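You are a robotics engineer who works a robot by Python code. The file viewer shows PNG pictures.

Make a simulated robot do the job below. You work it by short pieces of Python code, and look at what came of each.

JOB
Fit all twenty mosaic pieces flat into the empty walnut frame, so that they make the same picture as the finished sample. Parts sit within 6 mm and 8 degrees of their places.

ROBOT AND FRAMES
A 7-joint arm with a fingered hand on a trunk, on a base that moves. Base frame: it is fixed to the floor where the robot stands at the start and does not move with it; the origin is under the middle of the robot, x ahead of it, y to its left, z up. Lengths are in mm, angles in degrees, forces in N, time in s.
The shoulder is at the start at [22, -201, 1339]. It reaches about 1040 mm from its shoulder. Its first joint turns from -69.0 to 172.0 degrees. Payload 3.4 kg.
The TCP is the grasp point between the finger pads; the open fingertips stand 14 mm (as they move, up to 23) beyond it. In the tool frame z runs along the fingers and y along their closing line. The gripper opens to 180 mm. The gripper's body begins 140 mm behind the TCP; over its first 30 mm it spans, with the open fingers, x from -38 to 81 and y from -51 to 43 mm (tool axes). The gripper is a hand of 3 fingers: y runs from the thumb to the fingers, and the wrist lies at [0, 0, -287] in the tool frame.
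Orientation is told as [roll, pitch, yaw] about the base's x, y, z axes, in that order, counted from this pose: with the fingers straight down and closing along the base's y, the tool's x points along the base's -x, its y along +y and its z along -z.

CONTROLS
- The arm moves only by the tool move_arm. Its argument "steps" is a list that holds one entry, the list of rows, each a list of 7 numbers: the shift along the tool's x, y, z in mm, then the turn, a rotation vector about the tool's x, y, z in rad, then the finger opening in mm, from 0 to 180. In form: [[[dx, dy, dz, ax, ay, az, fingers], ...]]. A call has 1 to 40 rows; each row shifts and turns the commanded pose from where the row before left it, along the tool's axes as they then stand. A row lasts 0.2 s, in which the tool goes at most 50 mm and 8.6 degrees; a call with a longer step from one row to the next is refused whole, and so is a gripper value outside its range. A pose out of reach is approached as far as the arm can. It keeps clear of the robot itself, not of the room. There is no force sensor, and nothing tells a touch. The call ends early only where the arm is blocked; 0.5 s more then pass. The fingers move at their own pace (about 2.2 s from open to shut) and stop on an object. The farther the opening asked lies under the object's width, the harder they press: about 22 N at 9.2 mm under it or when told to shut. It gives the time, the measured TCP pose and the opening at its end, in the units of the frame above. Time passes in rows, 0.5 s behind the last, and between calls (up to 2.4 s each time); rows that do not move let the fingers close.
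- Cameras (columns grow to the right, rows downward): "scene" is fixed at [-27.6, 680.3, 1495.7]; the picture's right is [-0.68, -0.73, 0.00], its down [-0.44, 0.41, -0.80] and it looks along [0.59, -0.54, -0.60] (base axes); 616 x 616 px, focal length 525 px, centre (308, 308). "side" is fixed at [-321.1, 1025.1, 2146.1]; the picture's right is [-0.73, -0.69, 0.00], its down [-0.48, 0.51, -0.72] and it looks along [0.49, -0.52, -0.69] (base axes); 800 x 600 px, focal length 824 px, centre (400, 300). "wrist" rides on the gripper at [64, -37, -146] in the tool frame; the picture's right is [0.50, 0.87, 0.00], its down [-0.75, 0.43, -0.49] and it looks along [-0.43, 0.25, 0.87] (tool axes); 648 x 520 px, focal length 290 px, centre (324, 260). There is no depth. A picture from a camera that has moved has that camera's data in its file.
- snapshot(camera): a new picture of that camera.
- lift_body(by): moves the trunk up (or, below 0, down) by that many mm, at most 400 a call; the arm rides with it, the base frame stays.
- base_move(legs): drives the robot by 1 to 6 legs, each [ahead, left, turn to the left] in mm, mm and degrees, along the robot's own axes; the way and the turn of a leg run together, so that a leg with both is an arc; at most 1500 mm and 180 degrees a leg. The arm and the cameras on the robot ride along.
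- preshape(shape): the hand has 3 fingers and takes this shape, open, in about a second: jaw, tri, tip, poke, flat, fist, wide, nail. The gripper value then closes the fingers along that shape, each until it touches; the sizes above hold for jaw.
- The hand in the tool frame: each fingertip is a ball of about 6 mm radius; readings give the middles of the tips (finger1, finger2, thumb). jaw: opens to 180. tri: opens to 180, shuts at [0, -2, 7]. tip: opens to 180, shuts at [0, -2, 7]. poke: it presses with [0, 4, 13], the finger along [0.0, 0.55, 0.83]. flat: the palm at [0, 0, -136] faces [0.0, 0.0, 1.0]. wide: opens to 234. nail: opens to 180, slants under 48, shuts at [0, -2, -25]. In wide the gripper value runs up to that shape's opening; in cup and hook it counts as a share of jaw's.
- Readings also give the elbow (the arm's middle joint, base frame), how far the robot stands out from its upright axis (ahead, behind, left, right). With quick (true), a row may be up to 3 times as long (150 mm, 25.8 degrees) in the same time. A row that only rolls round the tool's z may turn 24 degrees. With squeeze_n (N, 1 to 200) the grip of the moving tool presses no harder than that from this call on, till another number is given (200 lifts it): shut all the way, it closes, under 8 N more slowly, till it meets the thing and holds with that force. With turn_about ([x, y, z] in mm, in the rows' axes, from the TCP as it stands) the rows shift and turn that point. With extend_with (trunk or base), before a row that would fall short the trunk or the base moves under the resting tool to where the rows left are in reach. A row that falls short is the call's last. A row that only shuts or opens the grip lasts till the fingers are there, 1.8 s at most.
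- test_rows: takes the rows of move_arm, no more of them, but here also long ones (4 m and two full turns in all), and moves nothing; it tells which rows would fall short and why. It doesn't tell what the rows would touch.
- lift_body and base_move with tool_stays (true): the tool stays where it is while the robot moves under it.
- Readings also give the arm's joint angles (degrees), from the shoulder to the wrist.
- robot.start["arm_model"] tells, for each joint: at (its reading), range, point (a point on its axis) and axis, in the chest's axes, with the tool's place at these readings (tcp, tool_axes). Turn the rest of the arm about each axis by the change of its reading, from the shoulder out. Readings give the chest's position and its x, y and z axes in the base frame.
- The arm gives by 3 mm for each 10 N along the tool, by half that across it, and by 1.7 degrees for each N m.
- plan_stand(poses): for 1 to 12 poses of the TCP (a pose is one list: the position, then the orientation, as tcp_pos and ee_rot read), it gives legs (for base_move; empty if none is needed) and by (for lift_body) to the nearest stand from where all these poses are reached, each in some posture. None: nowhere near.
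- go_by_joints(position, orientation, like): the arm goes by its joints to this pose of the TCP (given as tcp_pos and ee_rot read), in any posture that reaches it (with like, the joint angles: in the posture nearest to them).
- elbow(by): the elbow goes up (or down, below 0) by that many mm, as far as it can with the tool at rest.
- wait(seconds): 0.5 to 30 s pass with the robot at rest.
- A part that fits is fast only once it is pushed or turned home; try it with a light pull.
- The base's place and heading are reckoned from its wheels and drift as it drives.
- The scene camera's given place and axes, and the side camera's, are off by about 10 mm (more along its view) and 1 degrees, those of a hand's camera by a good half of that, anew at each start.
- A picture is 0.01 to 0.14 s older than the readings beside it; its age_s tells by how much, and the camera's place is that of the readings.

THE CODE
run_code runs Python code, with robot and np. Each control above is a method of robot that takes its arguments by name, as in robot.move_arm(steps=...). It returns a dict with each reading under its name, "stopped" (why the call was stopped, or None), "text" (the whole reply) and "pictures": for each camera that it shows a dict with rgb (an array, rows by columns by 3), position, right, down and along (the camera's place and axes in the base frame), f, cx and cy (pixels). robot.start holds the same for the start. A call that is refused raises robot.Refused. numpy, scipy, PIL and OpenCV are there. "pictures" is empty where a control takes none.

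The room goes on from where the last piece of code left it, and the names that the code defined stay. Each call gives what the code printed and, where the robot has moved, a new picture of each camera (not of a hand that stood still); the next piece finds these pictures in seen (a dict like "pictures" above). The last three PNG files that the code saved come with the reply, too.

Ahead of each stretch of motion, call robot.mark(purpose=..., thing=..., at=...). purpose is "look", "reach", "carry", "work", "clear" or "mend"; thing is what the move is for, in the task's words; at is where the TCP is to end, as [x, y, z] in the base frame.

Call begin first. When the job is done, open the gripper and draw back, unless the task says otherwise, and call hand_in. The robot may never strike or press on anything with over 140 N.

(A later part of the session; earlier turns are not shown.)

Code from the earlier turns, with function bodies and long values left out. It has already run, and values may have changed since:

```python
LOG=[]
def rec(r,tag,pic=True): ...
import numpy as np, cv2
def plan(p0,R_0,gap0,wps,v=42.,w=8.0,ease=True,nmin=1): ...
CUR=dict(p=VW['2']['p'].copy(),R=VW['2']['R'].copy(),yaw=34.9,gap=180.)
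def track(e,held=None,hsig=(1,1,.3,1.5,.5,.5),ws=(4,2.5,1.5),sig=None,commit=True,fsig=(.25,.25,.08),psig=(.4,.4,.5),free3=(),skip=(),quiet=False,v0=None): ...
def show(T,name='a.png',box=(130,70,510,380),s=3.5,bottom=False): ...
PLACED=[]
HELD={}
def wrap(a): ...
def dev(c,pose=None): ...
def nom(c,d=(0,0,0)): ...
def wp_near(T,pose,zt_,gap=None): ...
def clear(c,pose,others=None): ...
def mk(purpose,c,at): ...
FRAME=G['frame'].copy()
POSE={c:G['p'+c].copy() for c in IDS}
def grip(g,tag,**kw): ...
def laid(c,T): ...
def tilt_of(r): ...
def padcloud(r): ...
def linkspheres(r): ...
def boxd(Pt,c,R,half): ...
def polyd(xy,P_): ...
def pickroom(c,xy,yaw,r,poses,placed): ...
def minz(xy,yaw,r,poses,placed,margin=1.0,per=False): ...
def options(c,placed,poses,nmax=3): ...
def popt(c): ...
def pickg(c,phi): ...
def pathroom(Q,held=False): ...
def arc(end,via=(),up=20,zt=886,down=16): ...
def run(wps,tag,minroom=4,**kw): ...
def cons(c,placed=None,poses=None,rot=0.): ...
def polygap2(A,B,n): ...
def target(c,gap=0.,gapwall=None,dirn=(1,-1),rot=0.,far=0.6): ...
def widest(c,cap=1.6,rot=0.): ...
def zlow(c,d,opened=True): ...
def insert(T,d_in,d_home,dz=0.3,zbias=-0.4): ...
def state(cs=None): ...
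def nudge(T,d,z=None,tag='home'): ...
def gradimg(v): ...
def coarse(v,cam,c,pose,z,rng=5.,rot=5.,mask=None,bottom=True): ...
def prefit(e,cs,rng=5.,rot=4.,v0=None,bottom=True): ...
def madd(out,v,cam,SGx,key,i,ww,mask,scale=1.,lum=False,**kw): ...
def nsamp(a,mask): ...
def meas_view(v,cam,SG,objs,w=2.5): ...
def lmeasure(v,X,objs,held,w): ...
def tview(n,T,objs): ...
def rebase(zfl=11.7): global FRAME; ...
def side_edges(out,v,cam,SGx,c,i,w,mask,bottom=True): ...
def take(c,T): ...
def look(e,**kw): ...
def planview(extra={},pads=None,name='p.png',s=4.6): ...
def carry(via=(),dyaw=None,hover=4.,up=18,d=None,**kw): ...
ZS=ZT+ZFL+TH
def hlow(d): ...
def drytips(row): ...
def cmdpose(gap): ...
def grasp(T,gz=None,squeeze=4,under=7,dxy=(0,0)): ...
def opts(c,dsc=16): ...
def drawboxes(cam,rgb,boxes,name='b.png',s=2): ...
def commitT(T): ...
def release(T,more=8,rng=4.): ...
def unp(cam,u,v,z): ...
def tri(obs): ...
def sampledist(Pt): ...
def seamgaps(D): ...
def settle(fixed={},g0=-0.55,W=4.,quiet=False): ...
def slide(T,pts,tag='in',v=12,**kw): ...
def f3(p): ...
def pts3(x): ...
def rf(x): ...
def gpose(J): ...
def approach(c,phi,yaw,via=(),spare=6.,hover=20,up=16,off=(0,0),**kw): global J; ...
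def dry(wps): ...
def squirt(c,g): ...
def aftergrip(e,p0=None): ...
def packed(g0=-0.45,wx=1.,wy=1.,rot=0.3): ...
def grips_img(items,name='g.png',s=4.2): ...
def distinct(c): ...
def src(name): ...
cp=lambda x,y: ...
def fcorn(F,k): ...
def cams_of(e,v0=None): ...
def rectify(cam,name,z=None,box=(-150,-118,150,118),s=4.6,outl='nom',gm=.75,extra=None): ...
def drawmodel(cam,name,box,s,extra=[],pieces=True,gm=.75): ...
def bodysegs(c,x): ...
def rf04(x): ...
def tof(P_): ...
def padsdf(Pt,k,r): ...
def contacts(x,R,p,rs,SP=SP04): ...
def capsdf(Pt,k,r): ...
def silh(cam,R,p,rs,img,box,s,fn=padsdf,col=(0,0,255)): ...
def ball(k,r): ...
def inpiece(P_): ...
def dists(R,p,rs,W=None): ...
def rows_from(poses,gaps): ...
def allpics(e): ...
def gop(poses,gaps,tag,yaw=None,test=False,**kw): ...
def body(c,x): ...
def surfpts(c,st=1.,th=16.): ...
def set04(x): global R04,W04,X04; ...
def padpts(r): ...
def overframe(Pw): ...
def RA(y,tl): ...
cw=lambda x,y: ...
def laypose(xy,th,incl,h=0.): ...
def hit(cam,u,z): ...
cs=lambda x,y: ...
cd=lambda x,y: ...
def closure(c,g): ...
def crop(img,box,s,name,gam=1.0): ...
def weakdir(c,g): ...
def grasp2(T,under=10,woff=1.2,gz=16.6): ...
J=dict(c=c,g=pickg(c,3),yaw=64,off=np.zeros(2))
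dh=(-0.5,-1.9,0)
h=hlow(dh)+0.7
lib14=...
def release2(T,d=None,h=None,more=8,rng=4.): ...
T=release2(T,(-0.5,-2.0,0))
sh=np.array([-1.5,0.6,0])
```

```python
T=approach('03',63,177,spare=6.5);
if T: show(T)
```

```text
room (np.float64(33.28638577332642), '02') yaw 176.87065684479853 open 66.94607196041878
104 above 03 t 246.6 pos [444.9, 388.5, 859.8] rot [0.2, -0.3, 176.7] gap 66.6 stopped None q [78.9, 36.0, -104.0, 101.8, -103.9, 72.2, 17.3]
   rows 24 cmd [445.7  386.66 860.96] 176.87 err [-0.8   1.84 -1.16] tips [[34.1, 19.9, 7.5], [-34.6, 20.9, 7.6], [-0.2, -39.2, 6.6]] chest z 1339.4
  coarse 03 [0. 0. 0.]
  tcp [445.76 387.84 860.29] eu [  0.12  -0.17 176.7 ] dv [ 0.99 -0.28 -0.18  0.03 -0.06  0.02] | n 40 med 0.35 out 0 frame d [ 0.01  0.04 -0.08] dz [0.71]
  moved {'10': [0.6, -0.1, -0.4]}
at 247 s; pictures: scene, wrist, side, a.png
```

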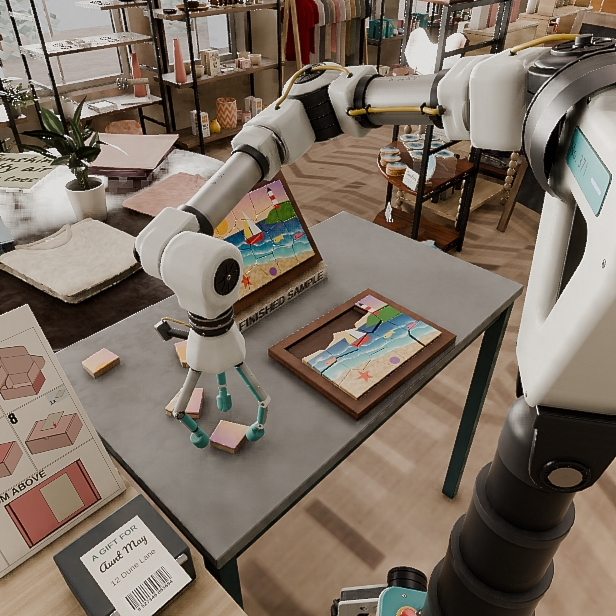

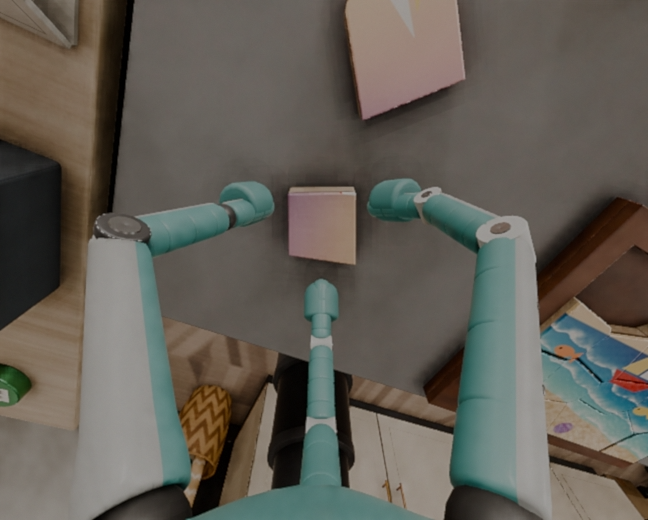

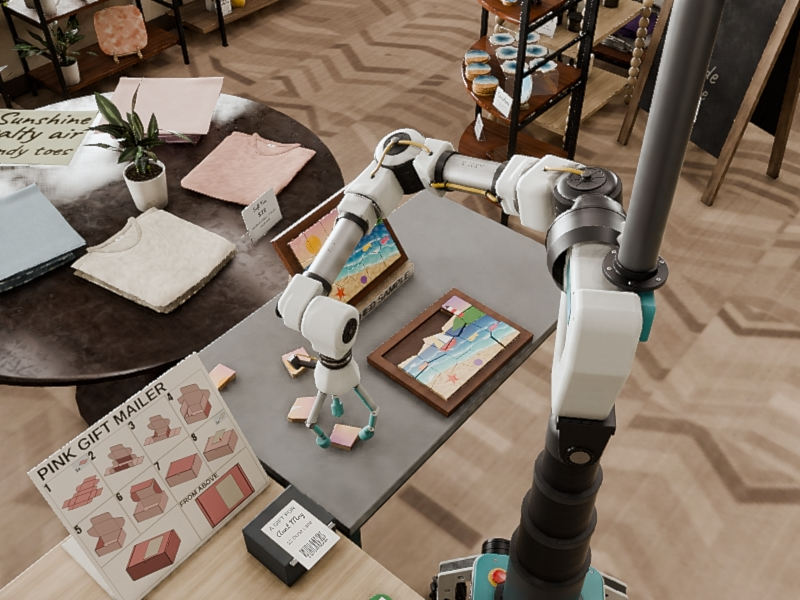

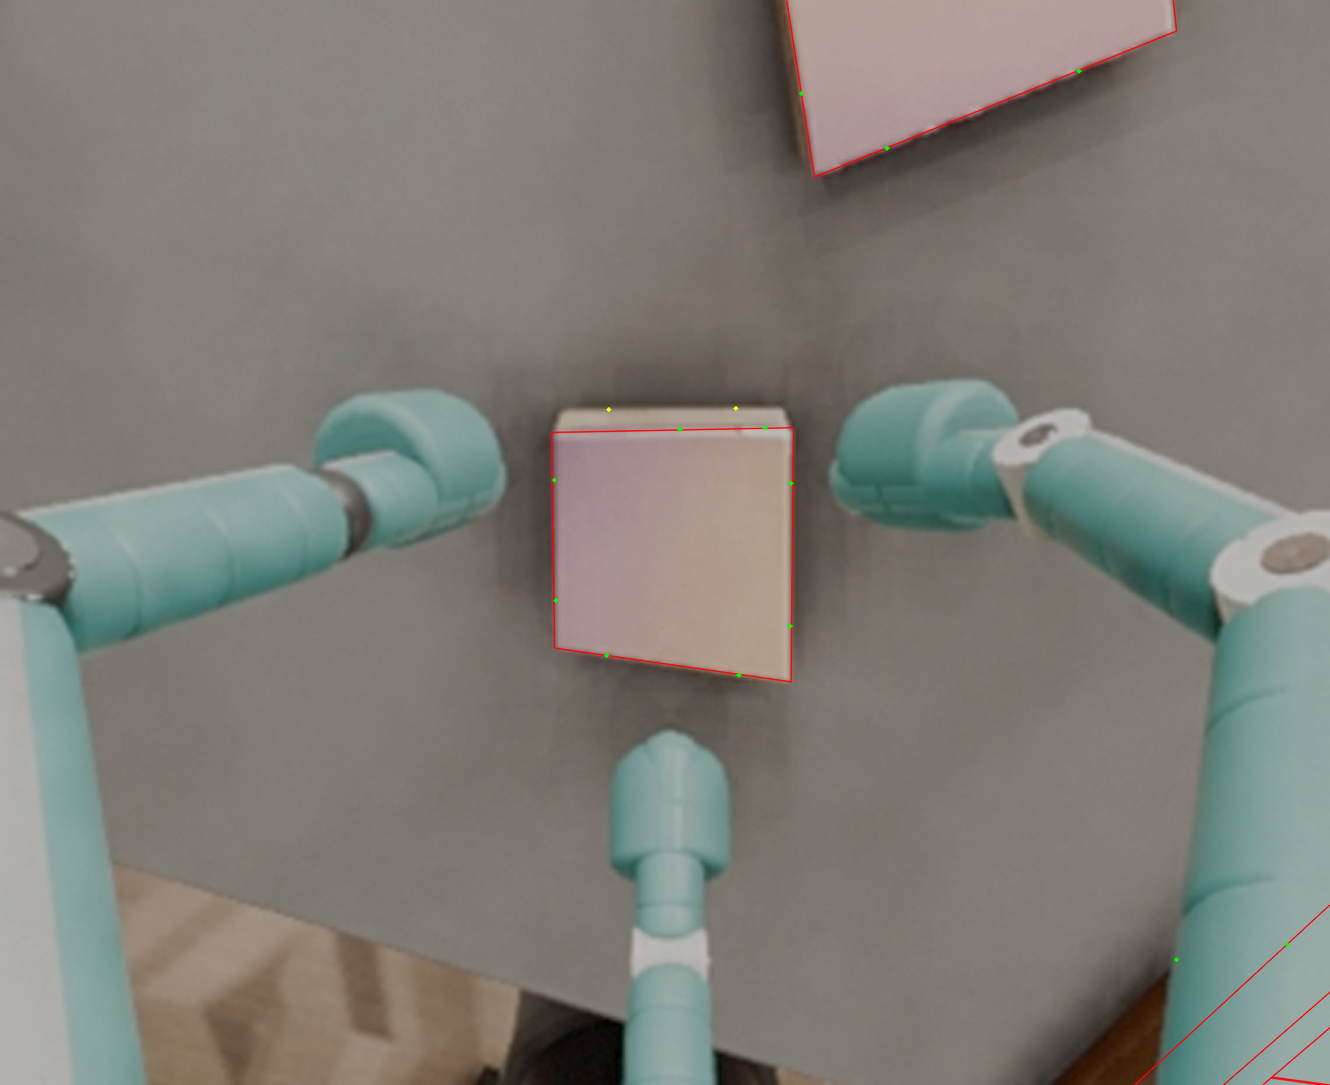

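```python
T=grasp2(T,under=10,woff=1.2); show(T)
```

```text
105 grip 03 t 249.0 pos [444.3, 385.9, 842.0] rot [0.1, -0.2, 177.2] gap 48.7 stopped None q [77.2, 35.6, -104.6, 100.6, -105.3, 70.8, 16.6]
   rows 6 cmd [444.54 385.12 841.59] 177.24 err [-0.24  0.78  0.41] tips [[25.6, 15.7, 7.5], [-25.1, 13.8, 7.1], [0.6, -30.4, 7.0]] chest z 1339.4
  coarse 03 [2.  0.8 0. ]
  free fit z,tilt [-1.18 -1.08 -0.48] +- [1.22 1.35 0.86]
  tcp [445.08 386.46 842.05] eu [  0.08  -0.21 177.19] dv [ 0.24 -0.22 -0.08 -0.01  0.05 -0.02] | n 33 med 0.35 out 2 frame d [ 0.03 -0.03 -0.05] dz [0.7]
  moved {'10': [0.7, -0.0, -0.5]}
held [   0.24    1.88   17.3  -153.18    0.08    0.21]
  grip centre in tool [ 2.59 -1.36 17.28] width 53.9 read 48.7 edges 5
  SQUEEZE read-cmd 4.8 r-rc [2.1 0.7 2.4]
at 249 s; pictures: scene, wrist, side, a.png
```

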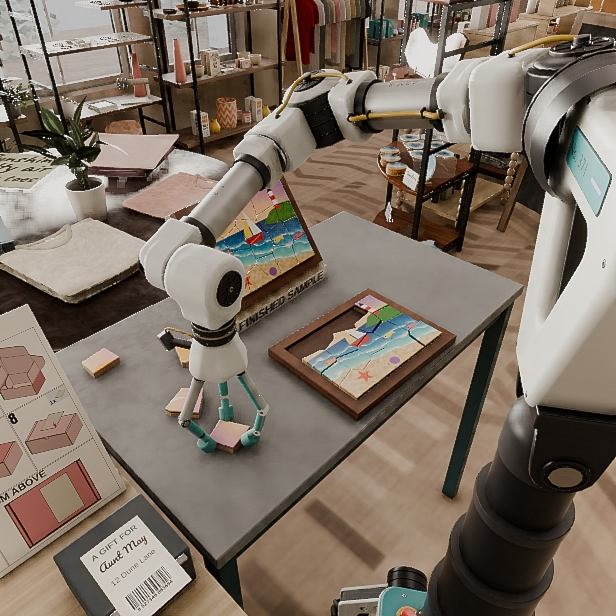

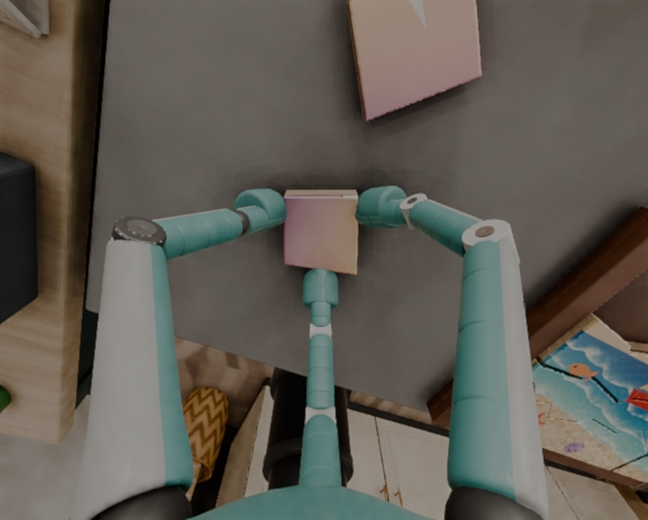

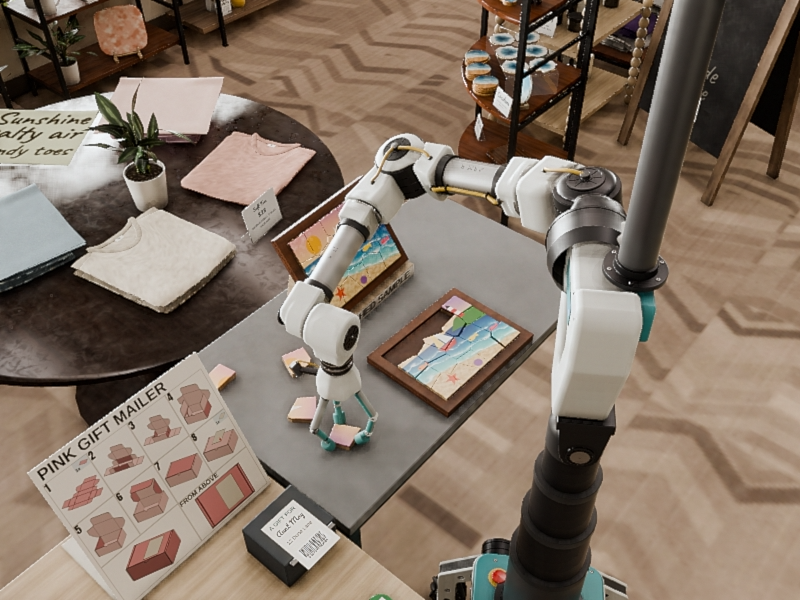

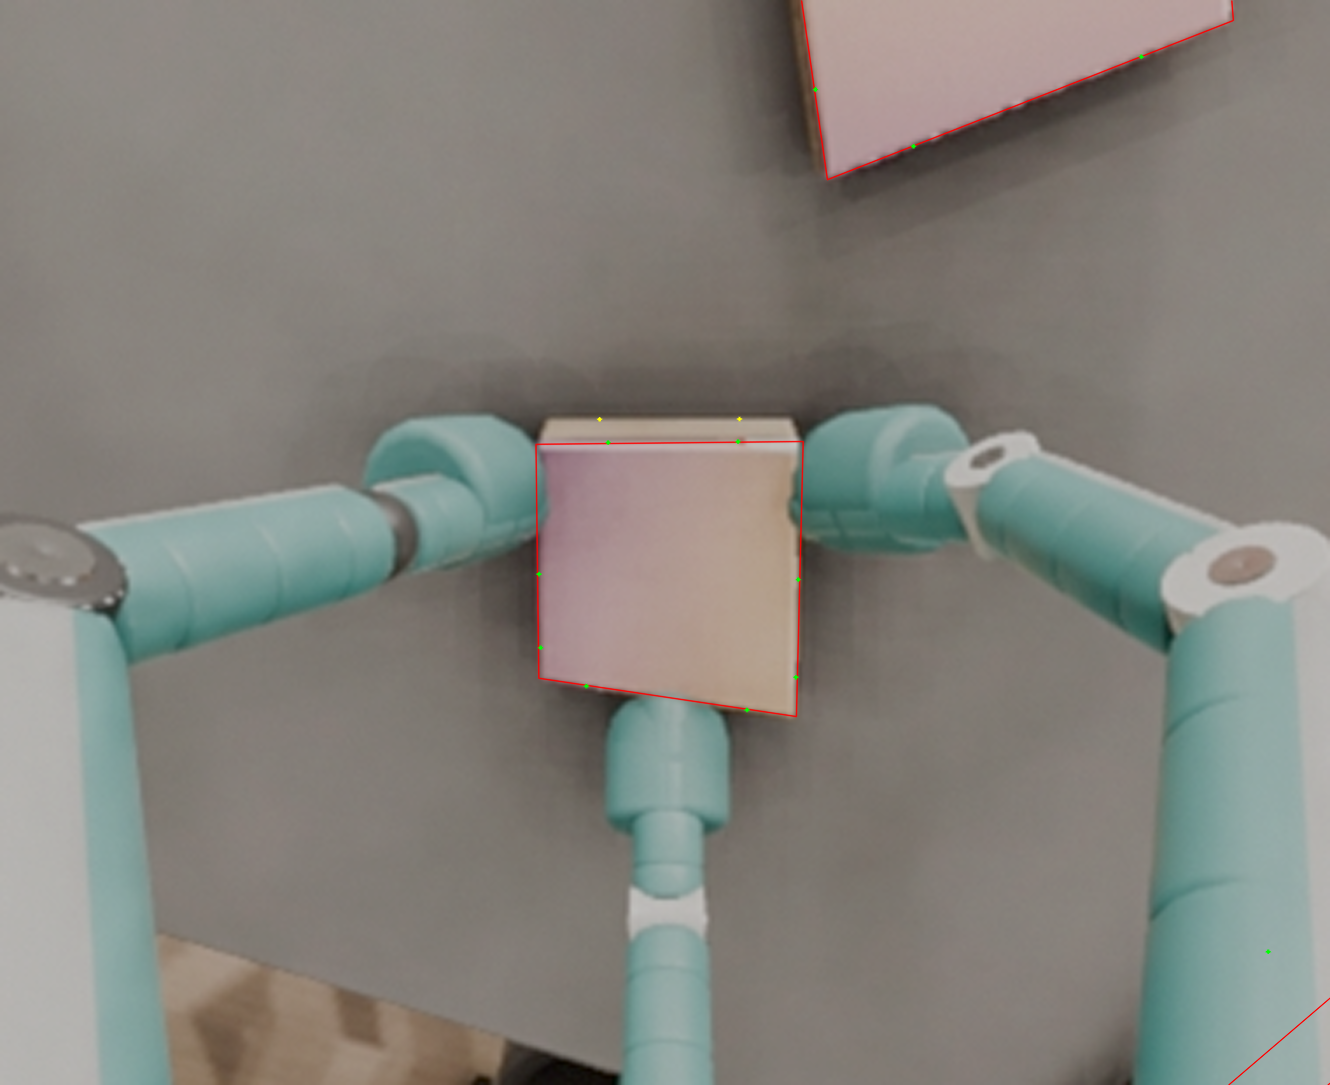

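```python
print([(n,np.round(a,2),round(b,2)) for n,a,b in cons('03')])
T=carry(d=(-6.3,4.0,0),hover=26)
if T: show(T);print(LOG[-1]['finger_gap']-CUR['gap'])
```

```text
[('T', array([0., 1.]), np.float64(0.33)), ('04', array([1.  , 0.07]), np.float64(-4.22)), ('13', array([ 0.09, -1.  ]), np.float64(-2.82))]
entry (-6.3, 4.0, 0) {'T': -3.67, '04': 1.8, '13': 1.79} home None
106 hover 03 t 253.0 pos [513.2, 17.5, 892.6] rot [-0.1, 0.2, 63.5] gap 47.8 stopped None q [74.4, 97.5, -101.4, 120.9, -103.4, 66.0, 87.4]
   rows 17 cmd [513.05  17.48 893.68] 63.48 err [ 0.15  0.02 -1.08] tips [[26.7, 15.3, 7.1], [-24.0, 14.8, 7.5], [0.6, -30.4, 7.0]] chest z 1336.6
  tcp [512.9   17.52 892.78] eu [-0.26  0.05 63.65] dv [-0.3  -0.14 -0.67  0.02 -0.14  0.11] | n 65 med 0.27 out 1 frame d [ 0.02  0.15 -0.01] dz [0.35]
  held [   0.72    1.82   17.34 -152.47   -0.08    0.22] +- [0.2  0.21 0.29 0.33 0.51 0.52] change [ 0.48 -0.05  0.04  0.71 -0.15  0.01] edges 4 
   world [511.01  17.63 -88.81] top 875.44 lean [-0.05  0.33]
  moved {'04': [-0.3, 0.1, -0.4], '10': [0.6, -0.2, -0.2], '14': [-0.0, -0.4, -0.1], '24': [0.0, -0.3, -0.4]}
  dev [-5.68  3.74  0.89] gaps {'T': -3.79, '04': 1.63, '13': 1.86} bottom over floor 39.0
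3.85392803958122
at 253 s; pictures: scene, wrist, side, a.png
```

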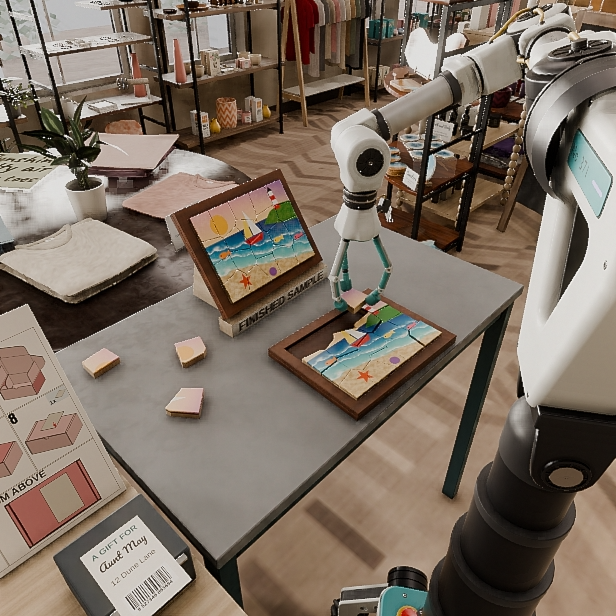

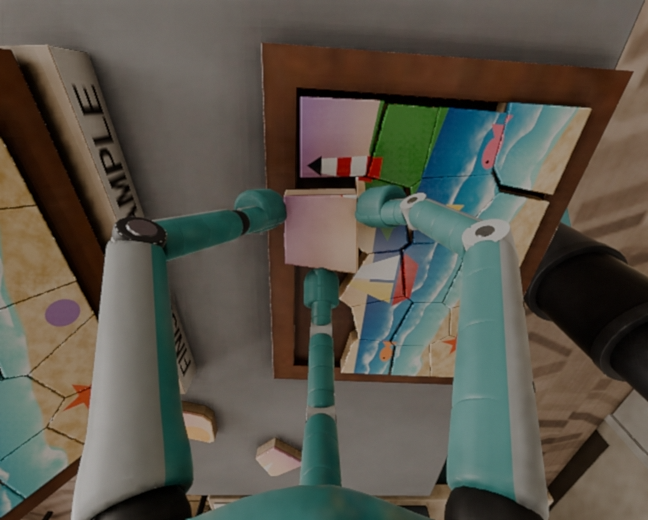

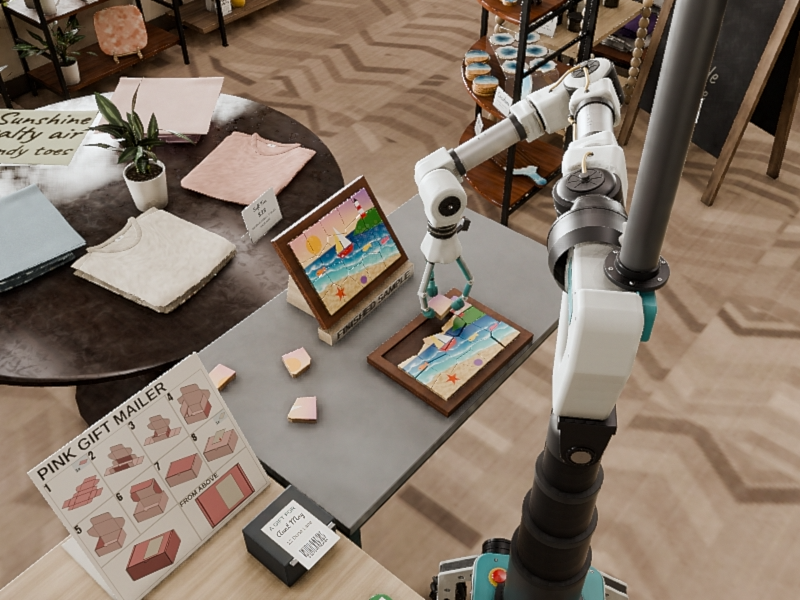

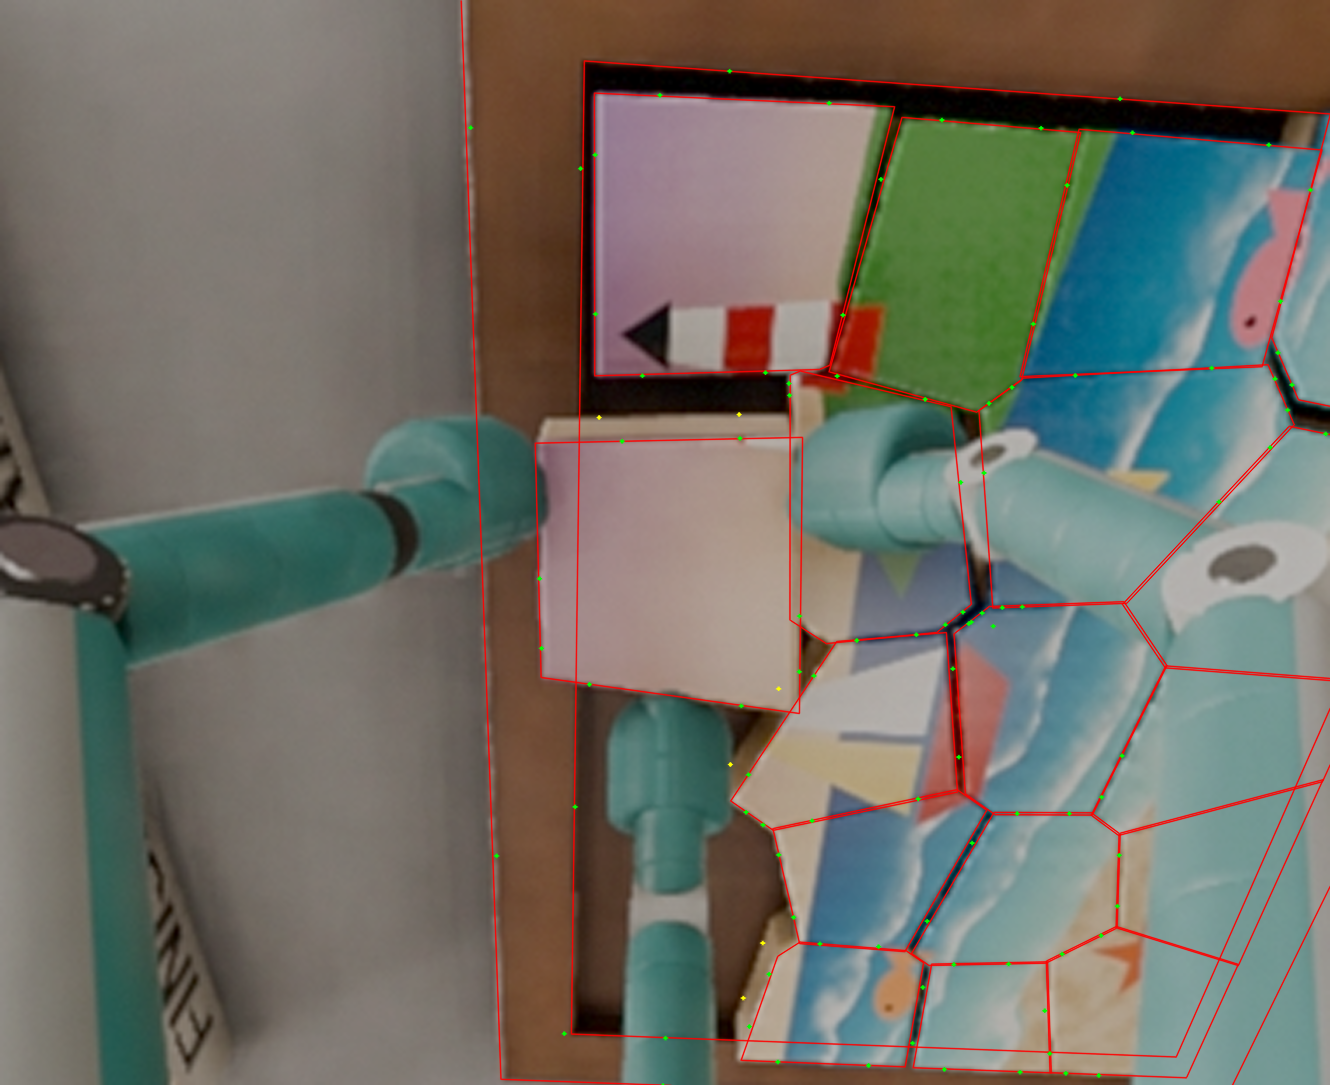

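```python
dh=(1.2,-2.1,0);de=(-6.0,3.8,0);h=max(hlow(dh),hlow(de))+0.8;print(h,clear('03',nom('03',de)))
T=slide(T,[(de,27),(de,17),(de,11.5),(de,h),((-4.8,2.8,0),h),((-2.6,0.9,0),h),((-0.4,-0.9,0),h),(dh,h)],v=14);show(T);state(['04','13','14','12','23','24']);print(LOG[-1]['finger_gap']-CUR['gap'])
```

```text
8.761249342696761 {'T': -3.47, '04': 1.68, '13': 1.56}
107 in 03 t 255.4 pos [507.5, 11.6, 861.7] rot [0.2, 0.1, 62.6] gap 47.8 stopped None q [71.3, 96.2, -103.6, 119.1, -105.5, 61.1, 88.9]
   rows 10 tips [[26.6, 14.9, 6.9], [-24.0, 14.8, 7.5], [0.6, -30.4, 7.0]]
  settled {'13': [0.3, -3.6, -1.4], '04': [3.1, 0.2, -1.5]}
  tcp [507.23  11.   862.25] eu [-0.    0.11 62.71] dv [ 0.16 -0.2   0.38  0.01 -0.16  0.08] | n 55 med 0.30 out 2 frame d [-0.07  0.01  0.01] dz [0.26]
  held [   0.55    1.97   17.28 -152.76    0.07    0.1 ] +- [0.24 0.25 0.29 0.36 0.53 0.53] change [-0.19  0.15 -0.01 -0.3   0.07 -0.11] edges 3 
   world [505.22  11.38 -90.05] top 844.97 lean [0.03 0.22]
  moved {'04': [-0.6, -0.6, -0.0], '10': [0.5, -0.0, -0.4], '13': [-0.0, -0.5, -0.0], '23': [-0.1, 0.4, 0.1]}
  dev [ 0.56 -2.03 -0.36] gaps {'T': 2.24, '04': -0.19, '13': -0.57} bottom over floor 8.5
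  settled {}
   04 dev [-0.14 -2.95 -0.33] {'T': 3.15, 'R': 0.45, '14': 0.75, '13': 2.76}
   13 dev [-3.41 -1.25 -0.37] {'04': 2.76, '14': -0.55, '23': 1.14, '22': 0.65, '12': -0.2}
   14 dev [-4.73 -2.52 -0.39] {'04': 0.75, 'R': 5.09, '24': -0.46, '23': 0.19, '13': -0.55}
   12 dev [-2.92  0.07 -0.02] {'13': -0.2, '22': 1.82, '11': -0.55}
   23 dev [-4.47 -2.28 -0.  ] {'13': 1.14, '14': 0.19, '24': -0.21, '34': 2.46, '33': -0.55, '22': -0.56}
   24 dev [-4.98 -1.67 -0.8 ] {'14': -0.46, 'R': 5.13, '34': -0.2, '23': -0.21}
3.85392803958122
at 255 s; pictures: scene, wrist, side, a.png
```

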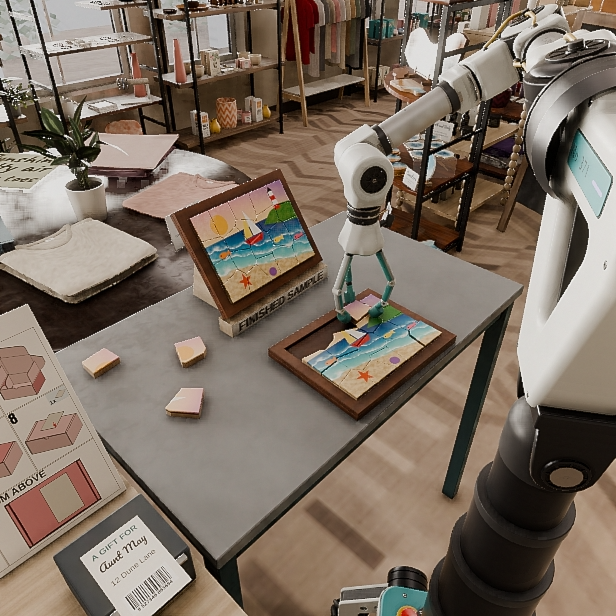

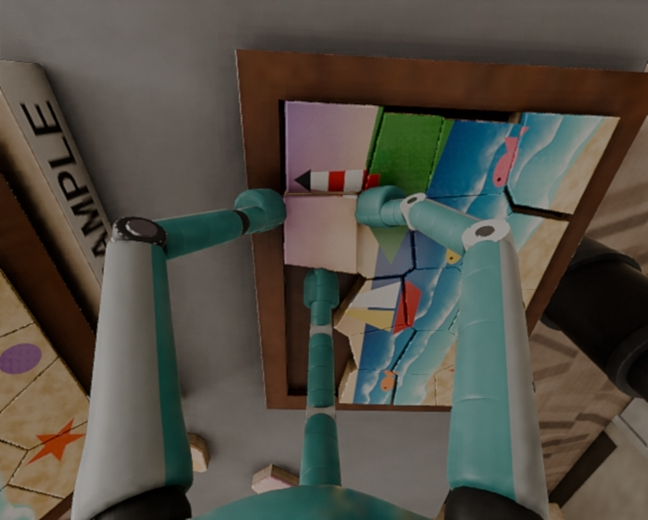

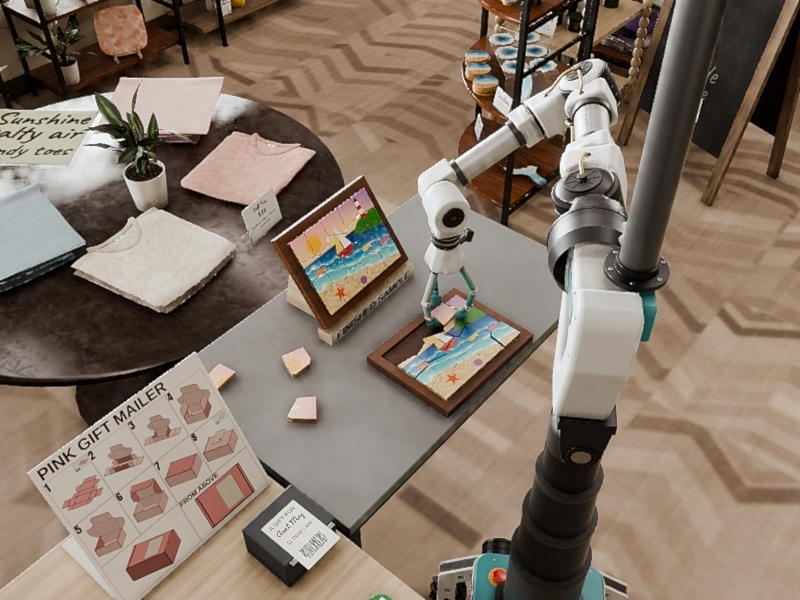

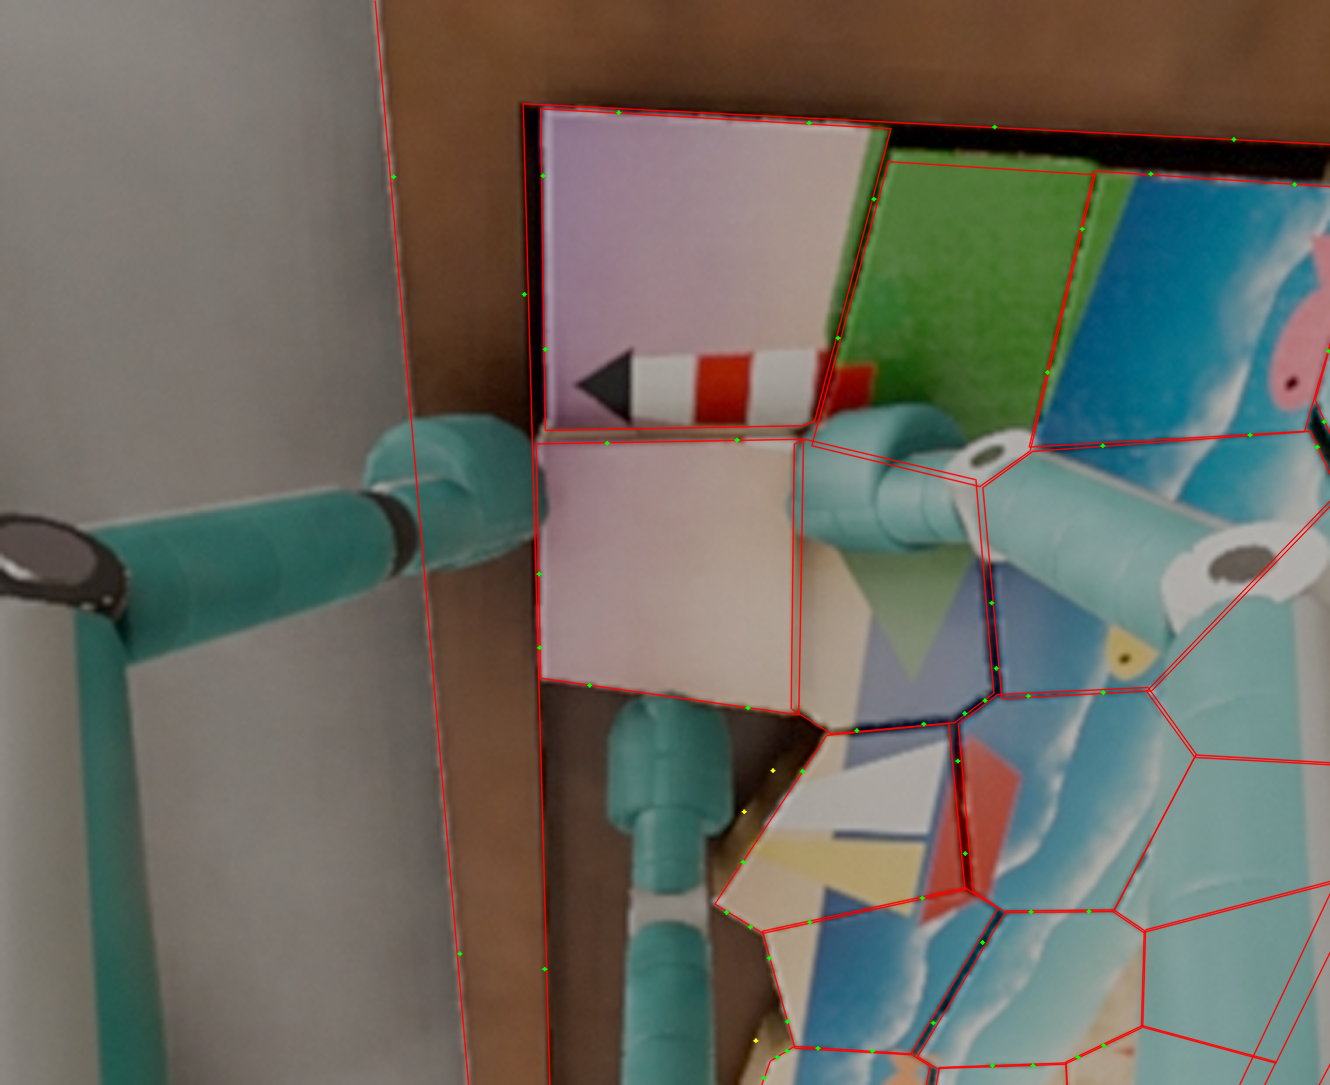

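```python
POSE['14']=nom('14',dev('14')+[2,0,0]);POSE['13']=nom('13',dev('13')+[1.5,0,0])
T=release(T,more=7);T=track(LOG[-1],psig=(.8,.8,.8),ws=(2,1.5),v0=T['X']['v']);settle();show(T);state(['03','04','13','14','12','23','24'])
```

```text
108 open 03 t 256.9 pos [507.4, 11.3, 861.6] rot [0.2, 0.2, 62.6] gap 55.7 stopped None q [71.3, 96.2, -103.7, 119.0, -105.5, 61.1, 88.9]
   tips [[31.5, 17.6, 7.1], [-28.0, 17.5, 7.7], [-0.1, -34.1, 7.6]]
  coarse 03 [ 0.4 -0.8  0. ]
  tcp [507.21  10.69 862.13] eu [ 0.06  0.18 62.7 ] dv [ 0.22 -0.23  0.33  0.03 -0.1   0.07] | n 57 med 0.33 out 2 frame d [-0.1  -0.04  0.01] dz [0.26]
  moved {'04': [-0.3, -0.6, 0.2]}
   03 dev [ 1.04 -1.79 -0.63] {'T': 1.9, '04': -0.33, '13': -0.66}
  tcp [507.36  10.66 862.27] eu [ 0.07  0.23 62.67] dv [ 0.36 -0.25  0.47 -0.01 -0.08  0.04] | n 57 med 0.25 out 1 frame d [-0.13 -0.03 -0.01] dz [0.28]
  moved {'13': [0.5, 0.0, 0.3], '20': [0.6, 0.3, -0.0], '30': [0.2, 0.4, 0.1]}
  settled {'23': [0.6, 0.2, 0.0], '22': [0.1, -0.0, 0.4]}
   03 dev [ 0.89 -1.36 -0.43] {'T': 1.54, '04': 0.1, '13': -0.54}
   04 dev [ 0.65 -3.01 -0.12] {'T': 3.29, 'R': -0.24, '14': 0.02, '13': 2.21, '03': 0.1}
   13 dev [-2.18 -0.48 -0.42] {'03': -0.54, '04': 2.21, '14': -0.22, '23': 1.49, '22': 1.94, '12': 1.18}
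   14 dev [-3.17 -2.1  -0.68] {'04': 0.02, 'R': 3.46, '24': -0.2, '23': 1.61, '13': -0.22}
   12 dev [-2.95  0.6  -0.35] {'13': 1.18, '22': 2.03, '11': -0.56}
   23 dev [-4.52 -2.22 -0.09] {'13': 1.49, '14': 1.61, '24': -0.09, '34': 2.4, '33': -0.55, '22': -0.57}
   24 dev [-4.92 -1.44 -0.91] {'14': -0.2, 'R': 5.04, '34': -0.09, '23': -0.09}
at 257 s; pictures: scene, wrist, side, a.png
```

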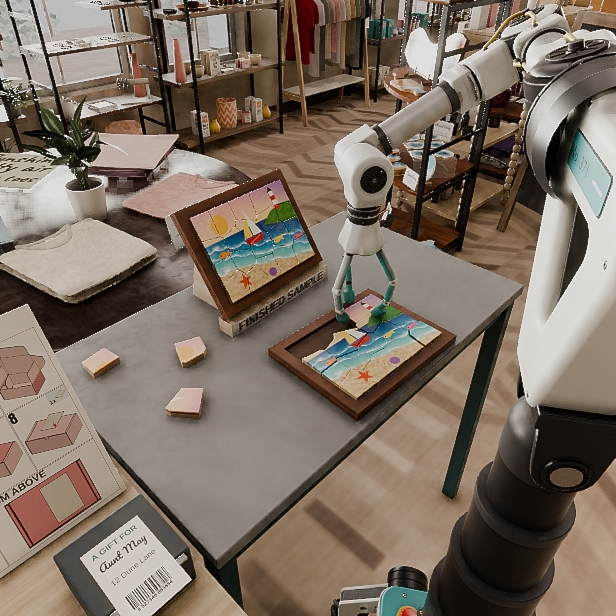

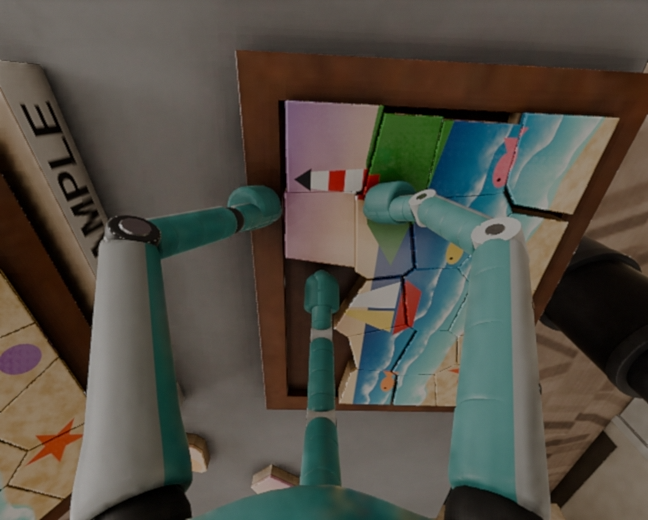

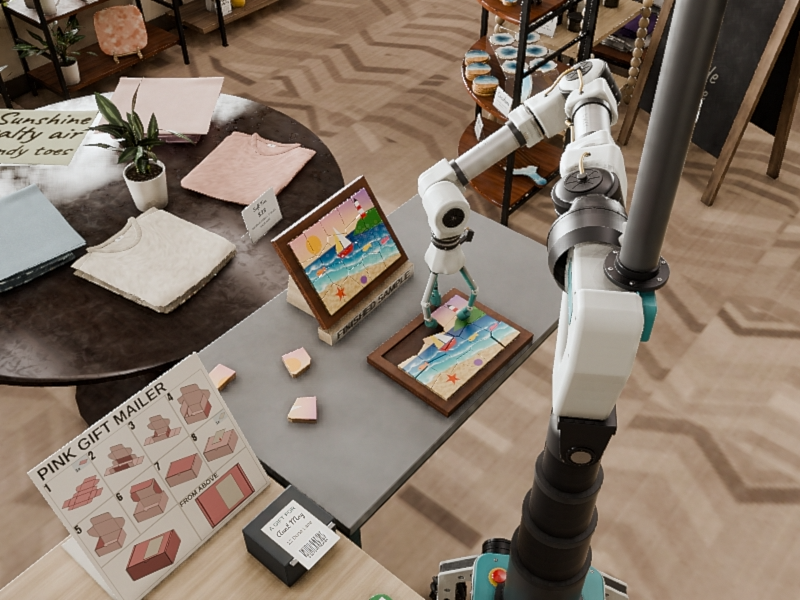

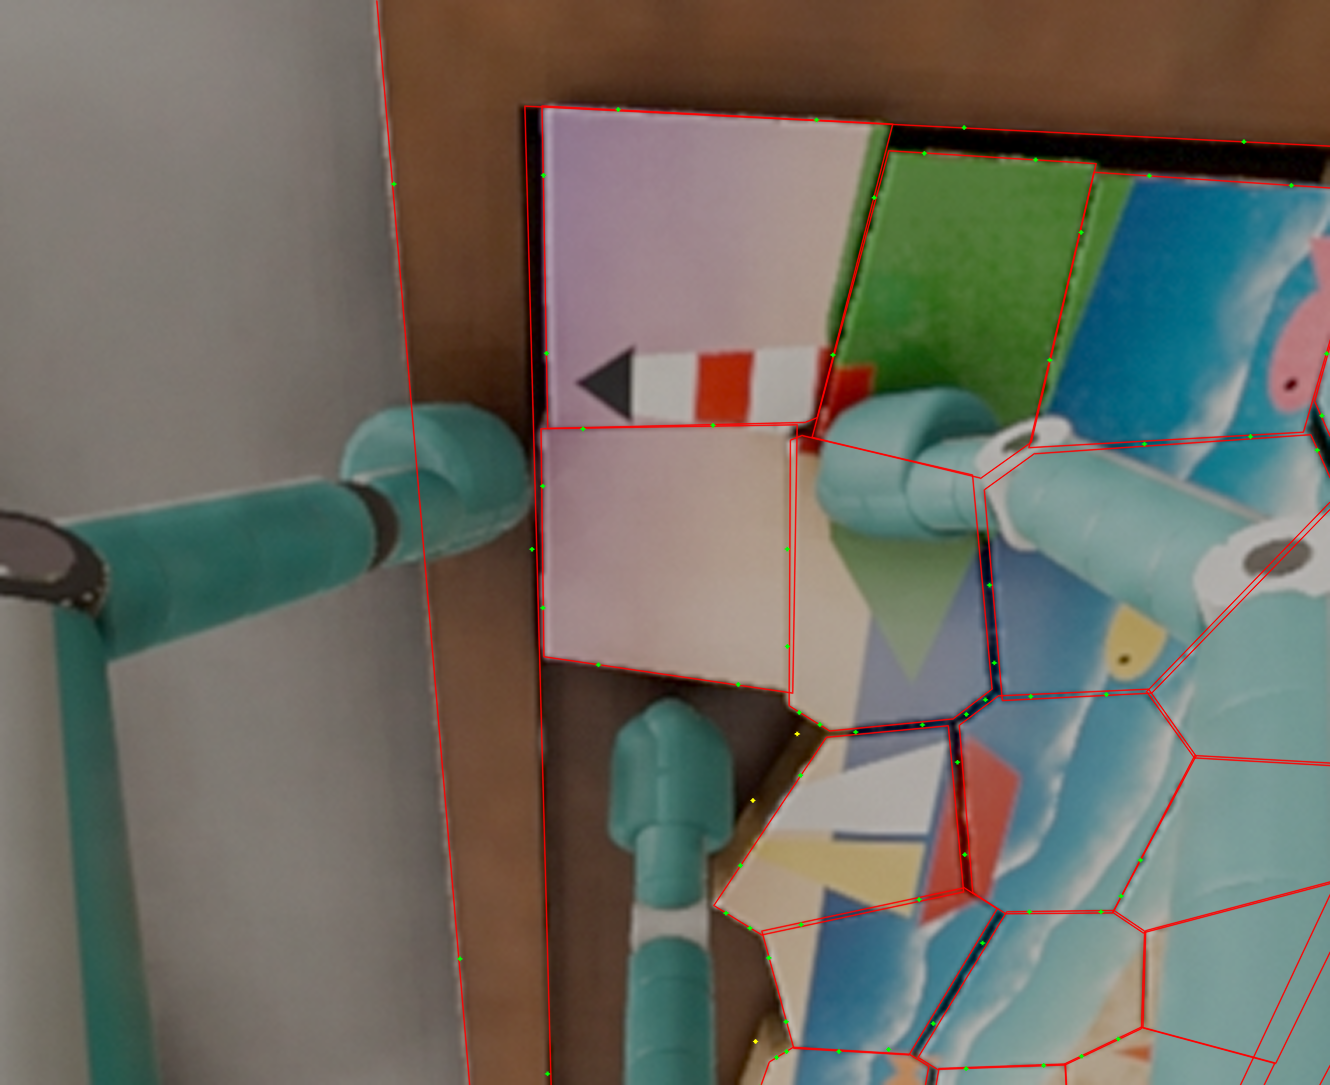

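```python
T=approach('02',108,95,spare=6.5);
if T: show(T)
```

```text
room (np.float64(92.36691302275041), 'sample') yaw 95.28529384084811 open 65.13500095860466
109 above 02 t 260.5 pos [552.3, 392.8, 859.8] rot [0.1, -0.2, 95.3] gap 65.2 stopped None q [78.3, 38.5, -100.5, 87.2, -99.1, 71.6, 80.5]
   rows 12 cmd [551.66 393.79 860.96] 95.29 err [ 0.64 -0.99 -1.16] tips [[33.7, 19.3, 6.5], [-34.5, 19.0, 6.9], [-0.5, -38.4, 7.1]] chest z 1338.5
  coarse 02 [0.8 0.  0. ]
  tcp [552.66 393.31 860.72] eu [ 0.04 -0.16 95.27] dv [ 1.27 -0.3   0.33  0.02 -0.06 -0.04] | n 12 med 0.21 out 0 frame d [ 0.   -0.02 -0.01] dz [0.]
  moved {}
at 261 s; pictures: scene, wrist, side, a.png
```

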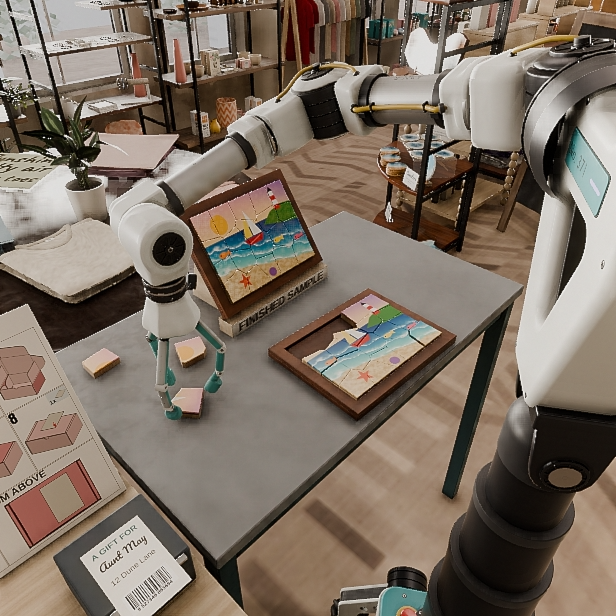

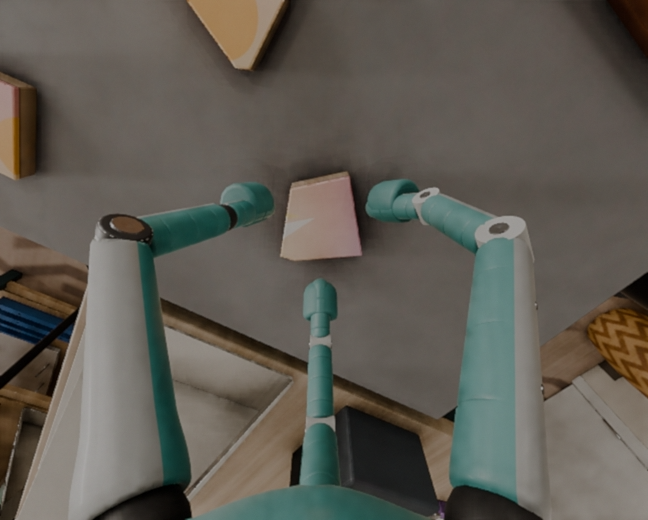

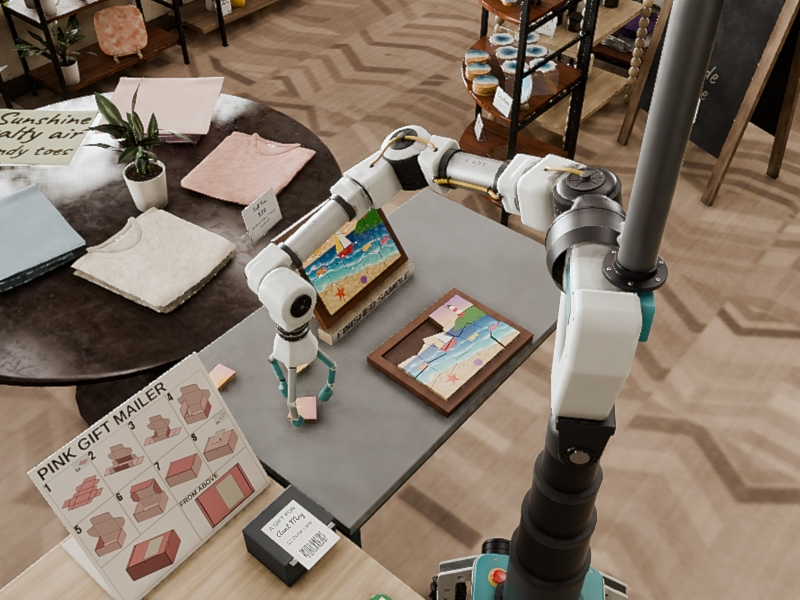

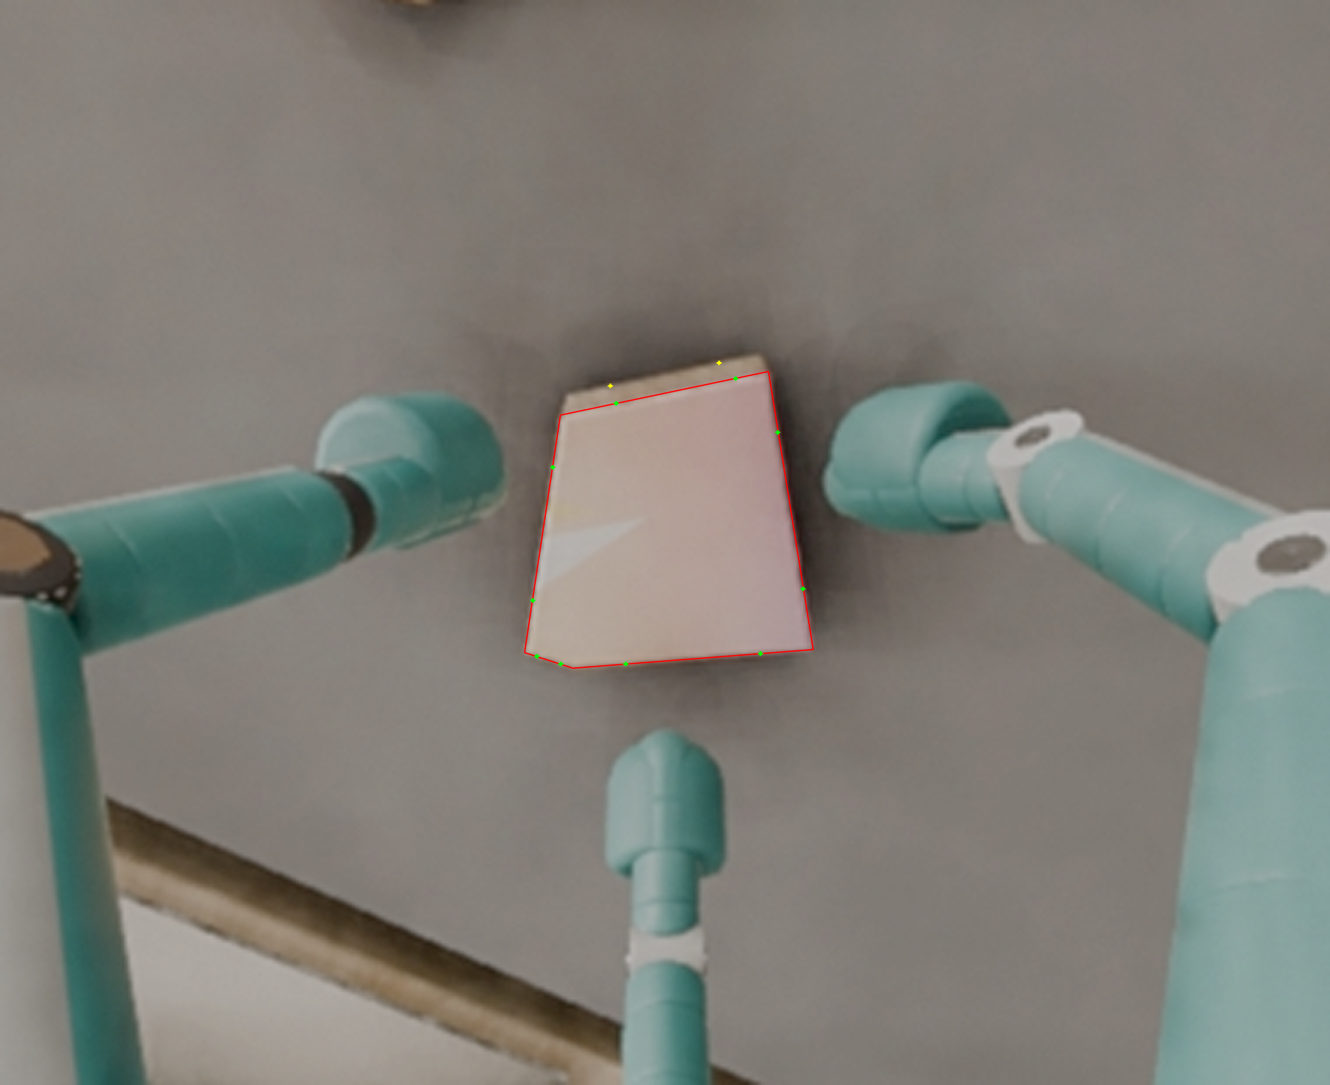

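```python
T=grasp2(T,under=8.5,woff=0.8); show(T);print([(n,np.round(a,2),round(b,2)) for n,a,b in cons('02')])
```

```text
110 grip 02 t 263.2 pos [550.3, 394.5, 841.4] rot [0.2, -0.2, 95.3] gap 49.3 stopped None q [76.6, 37.7, -100.8, 85.7, -100.0, 70.1, 80.3]
   rows 6 cmd [551.03 394.96 841.38] 95.11 err [-0.73 -0.46  0.02] tips [[26.3, 15.9, 7.1], [-25.1, 14.0, 6.9], [-0.2, -30.2, 7.5]] chest z 1338.5
Traceback (most recent call last):
  File "code198", line 1, in <module>
    T=grasp2(T,under=8.5,woff=0.8); show(T);print([(n,np.round(a,2),round(b,2)) for n,a,b in cons('02')])
  File "code127", line 5, in aftergrip
    POSE[J['c']][:2]+=J.get('off',0)*0.7;return _ag(e,p0)
                                                ~~~^^^^^^
  File "code56", line 5, in aftergrip
    T=track(e,skip=[c],quiet=True,commit=False,ws=(2.5,1.5));v0=T['X']['v'];prefit(e,[c],4,7,v0)
  File "code3", line 14, in proj
    q=np.asarray(p,float)-np.array(c['position'])
      ~~~~~~~~~~~~~~~~~~~^~~~~~~~~~~~~~~~~~~~~~~~
ValueError: operands could not be broadcast together with shapes (0,) (3,)
at 263 s; pictures: scene, wrist, side
```

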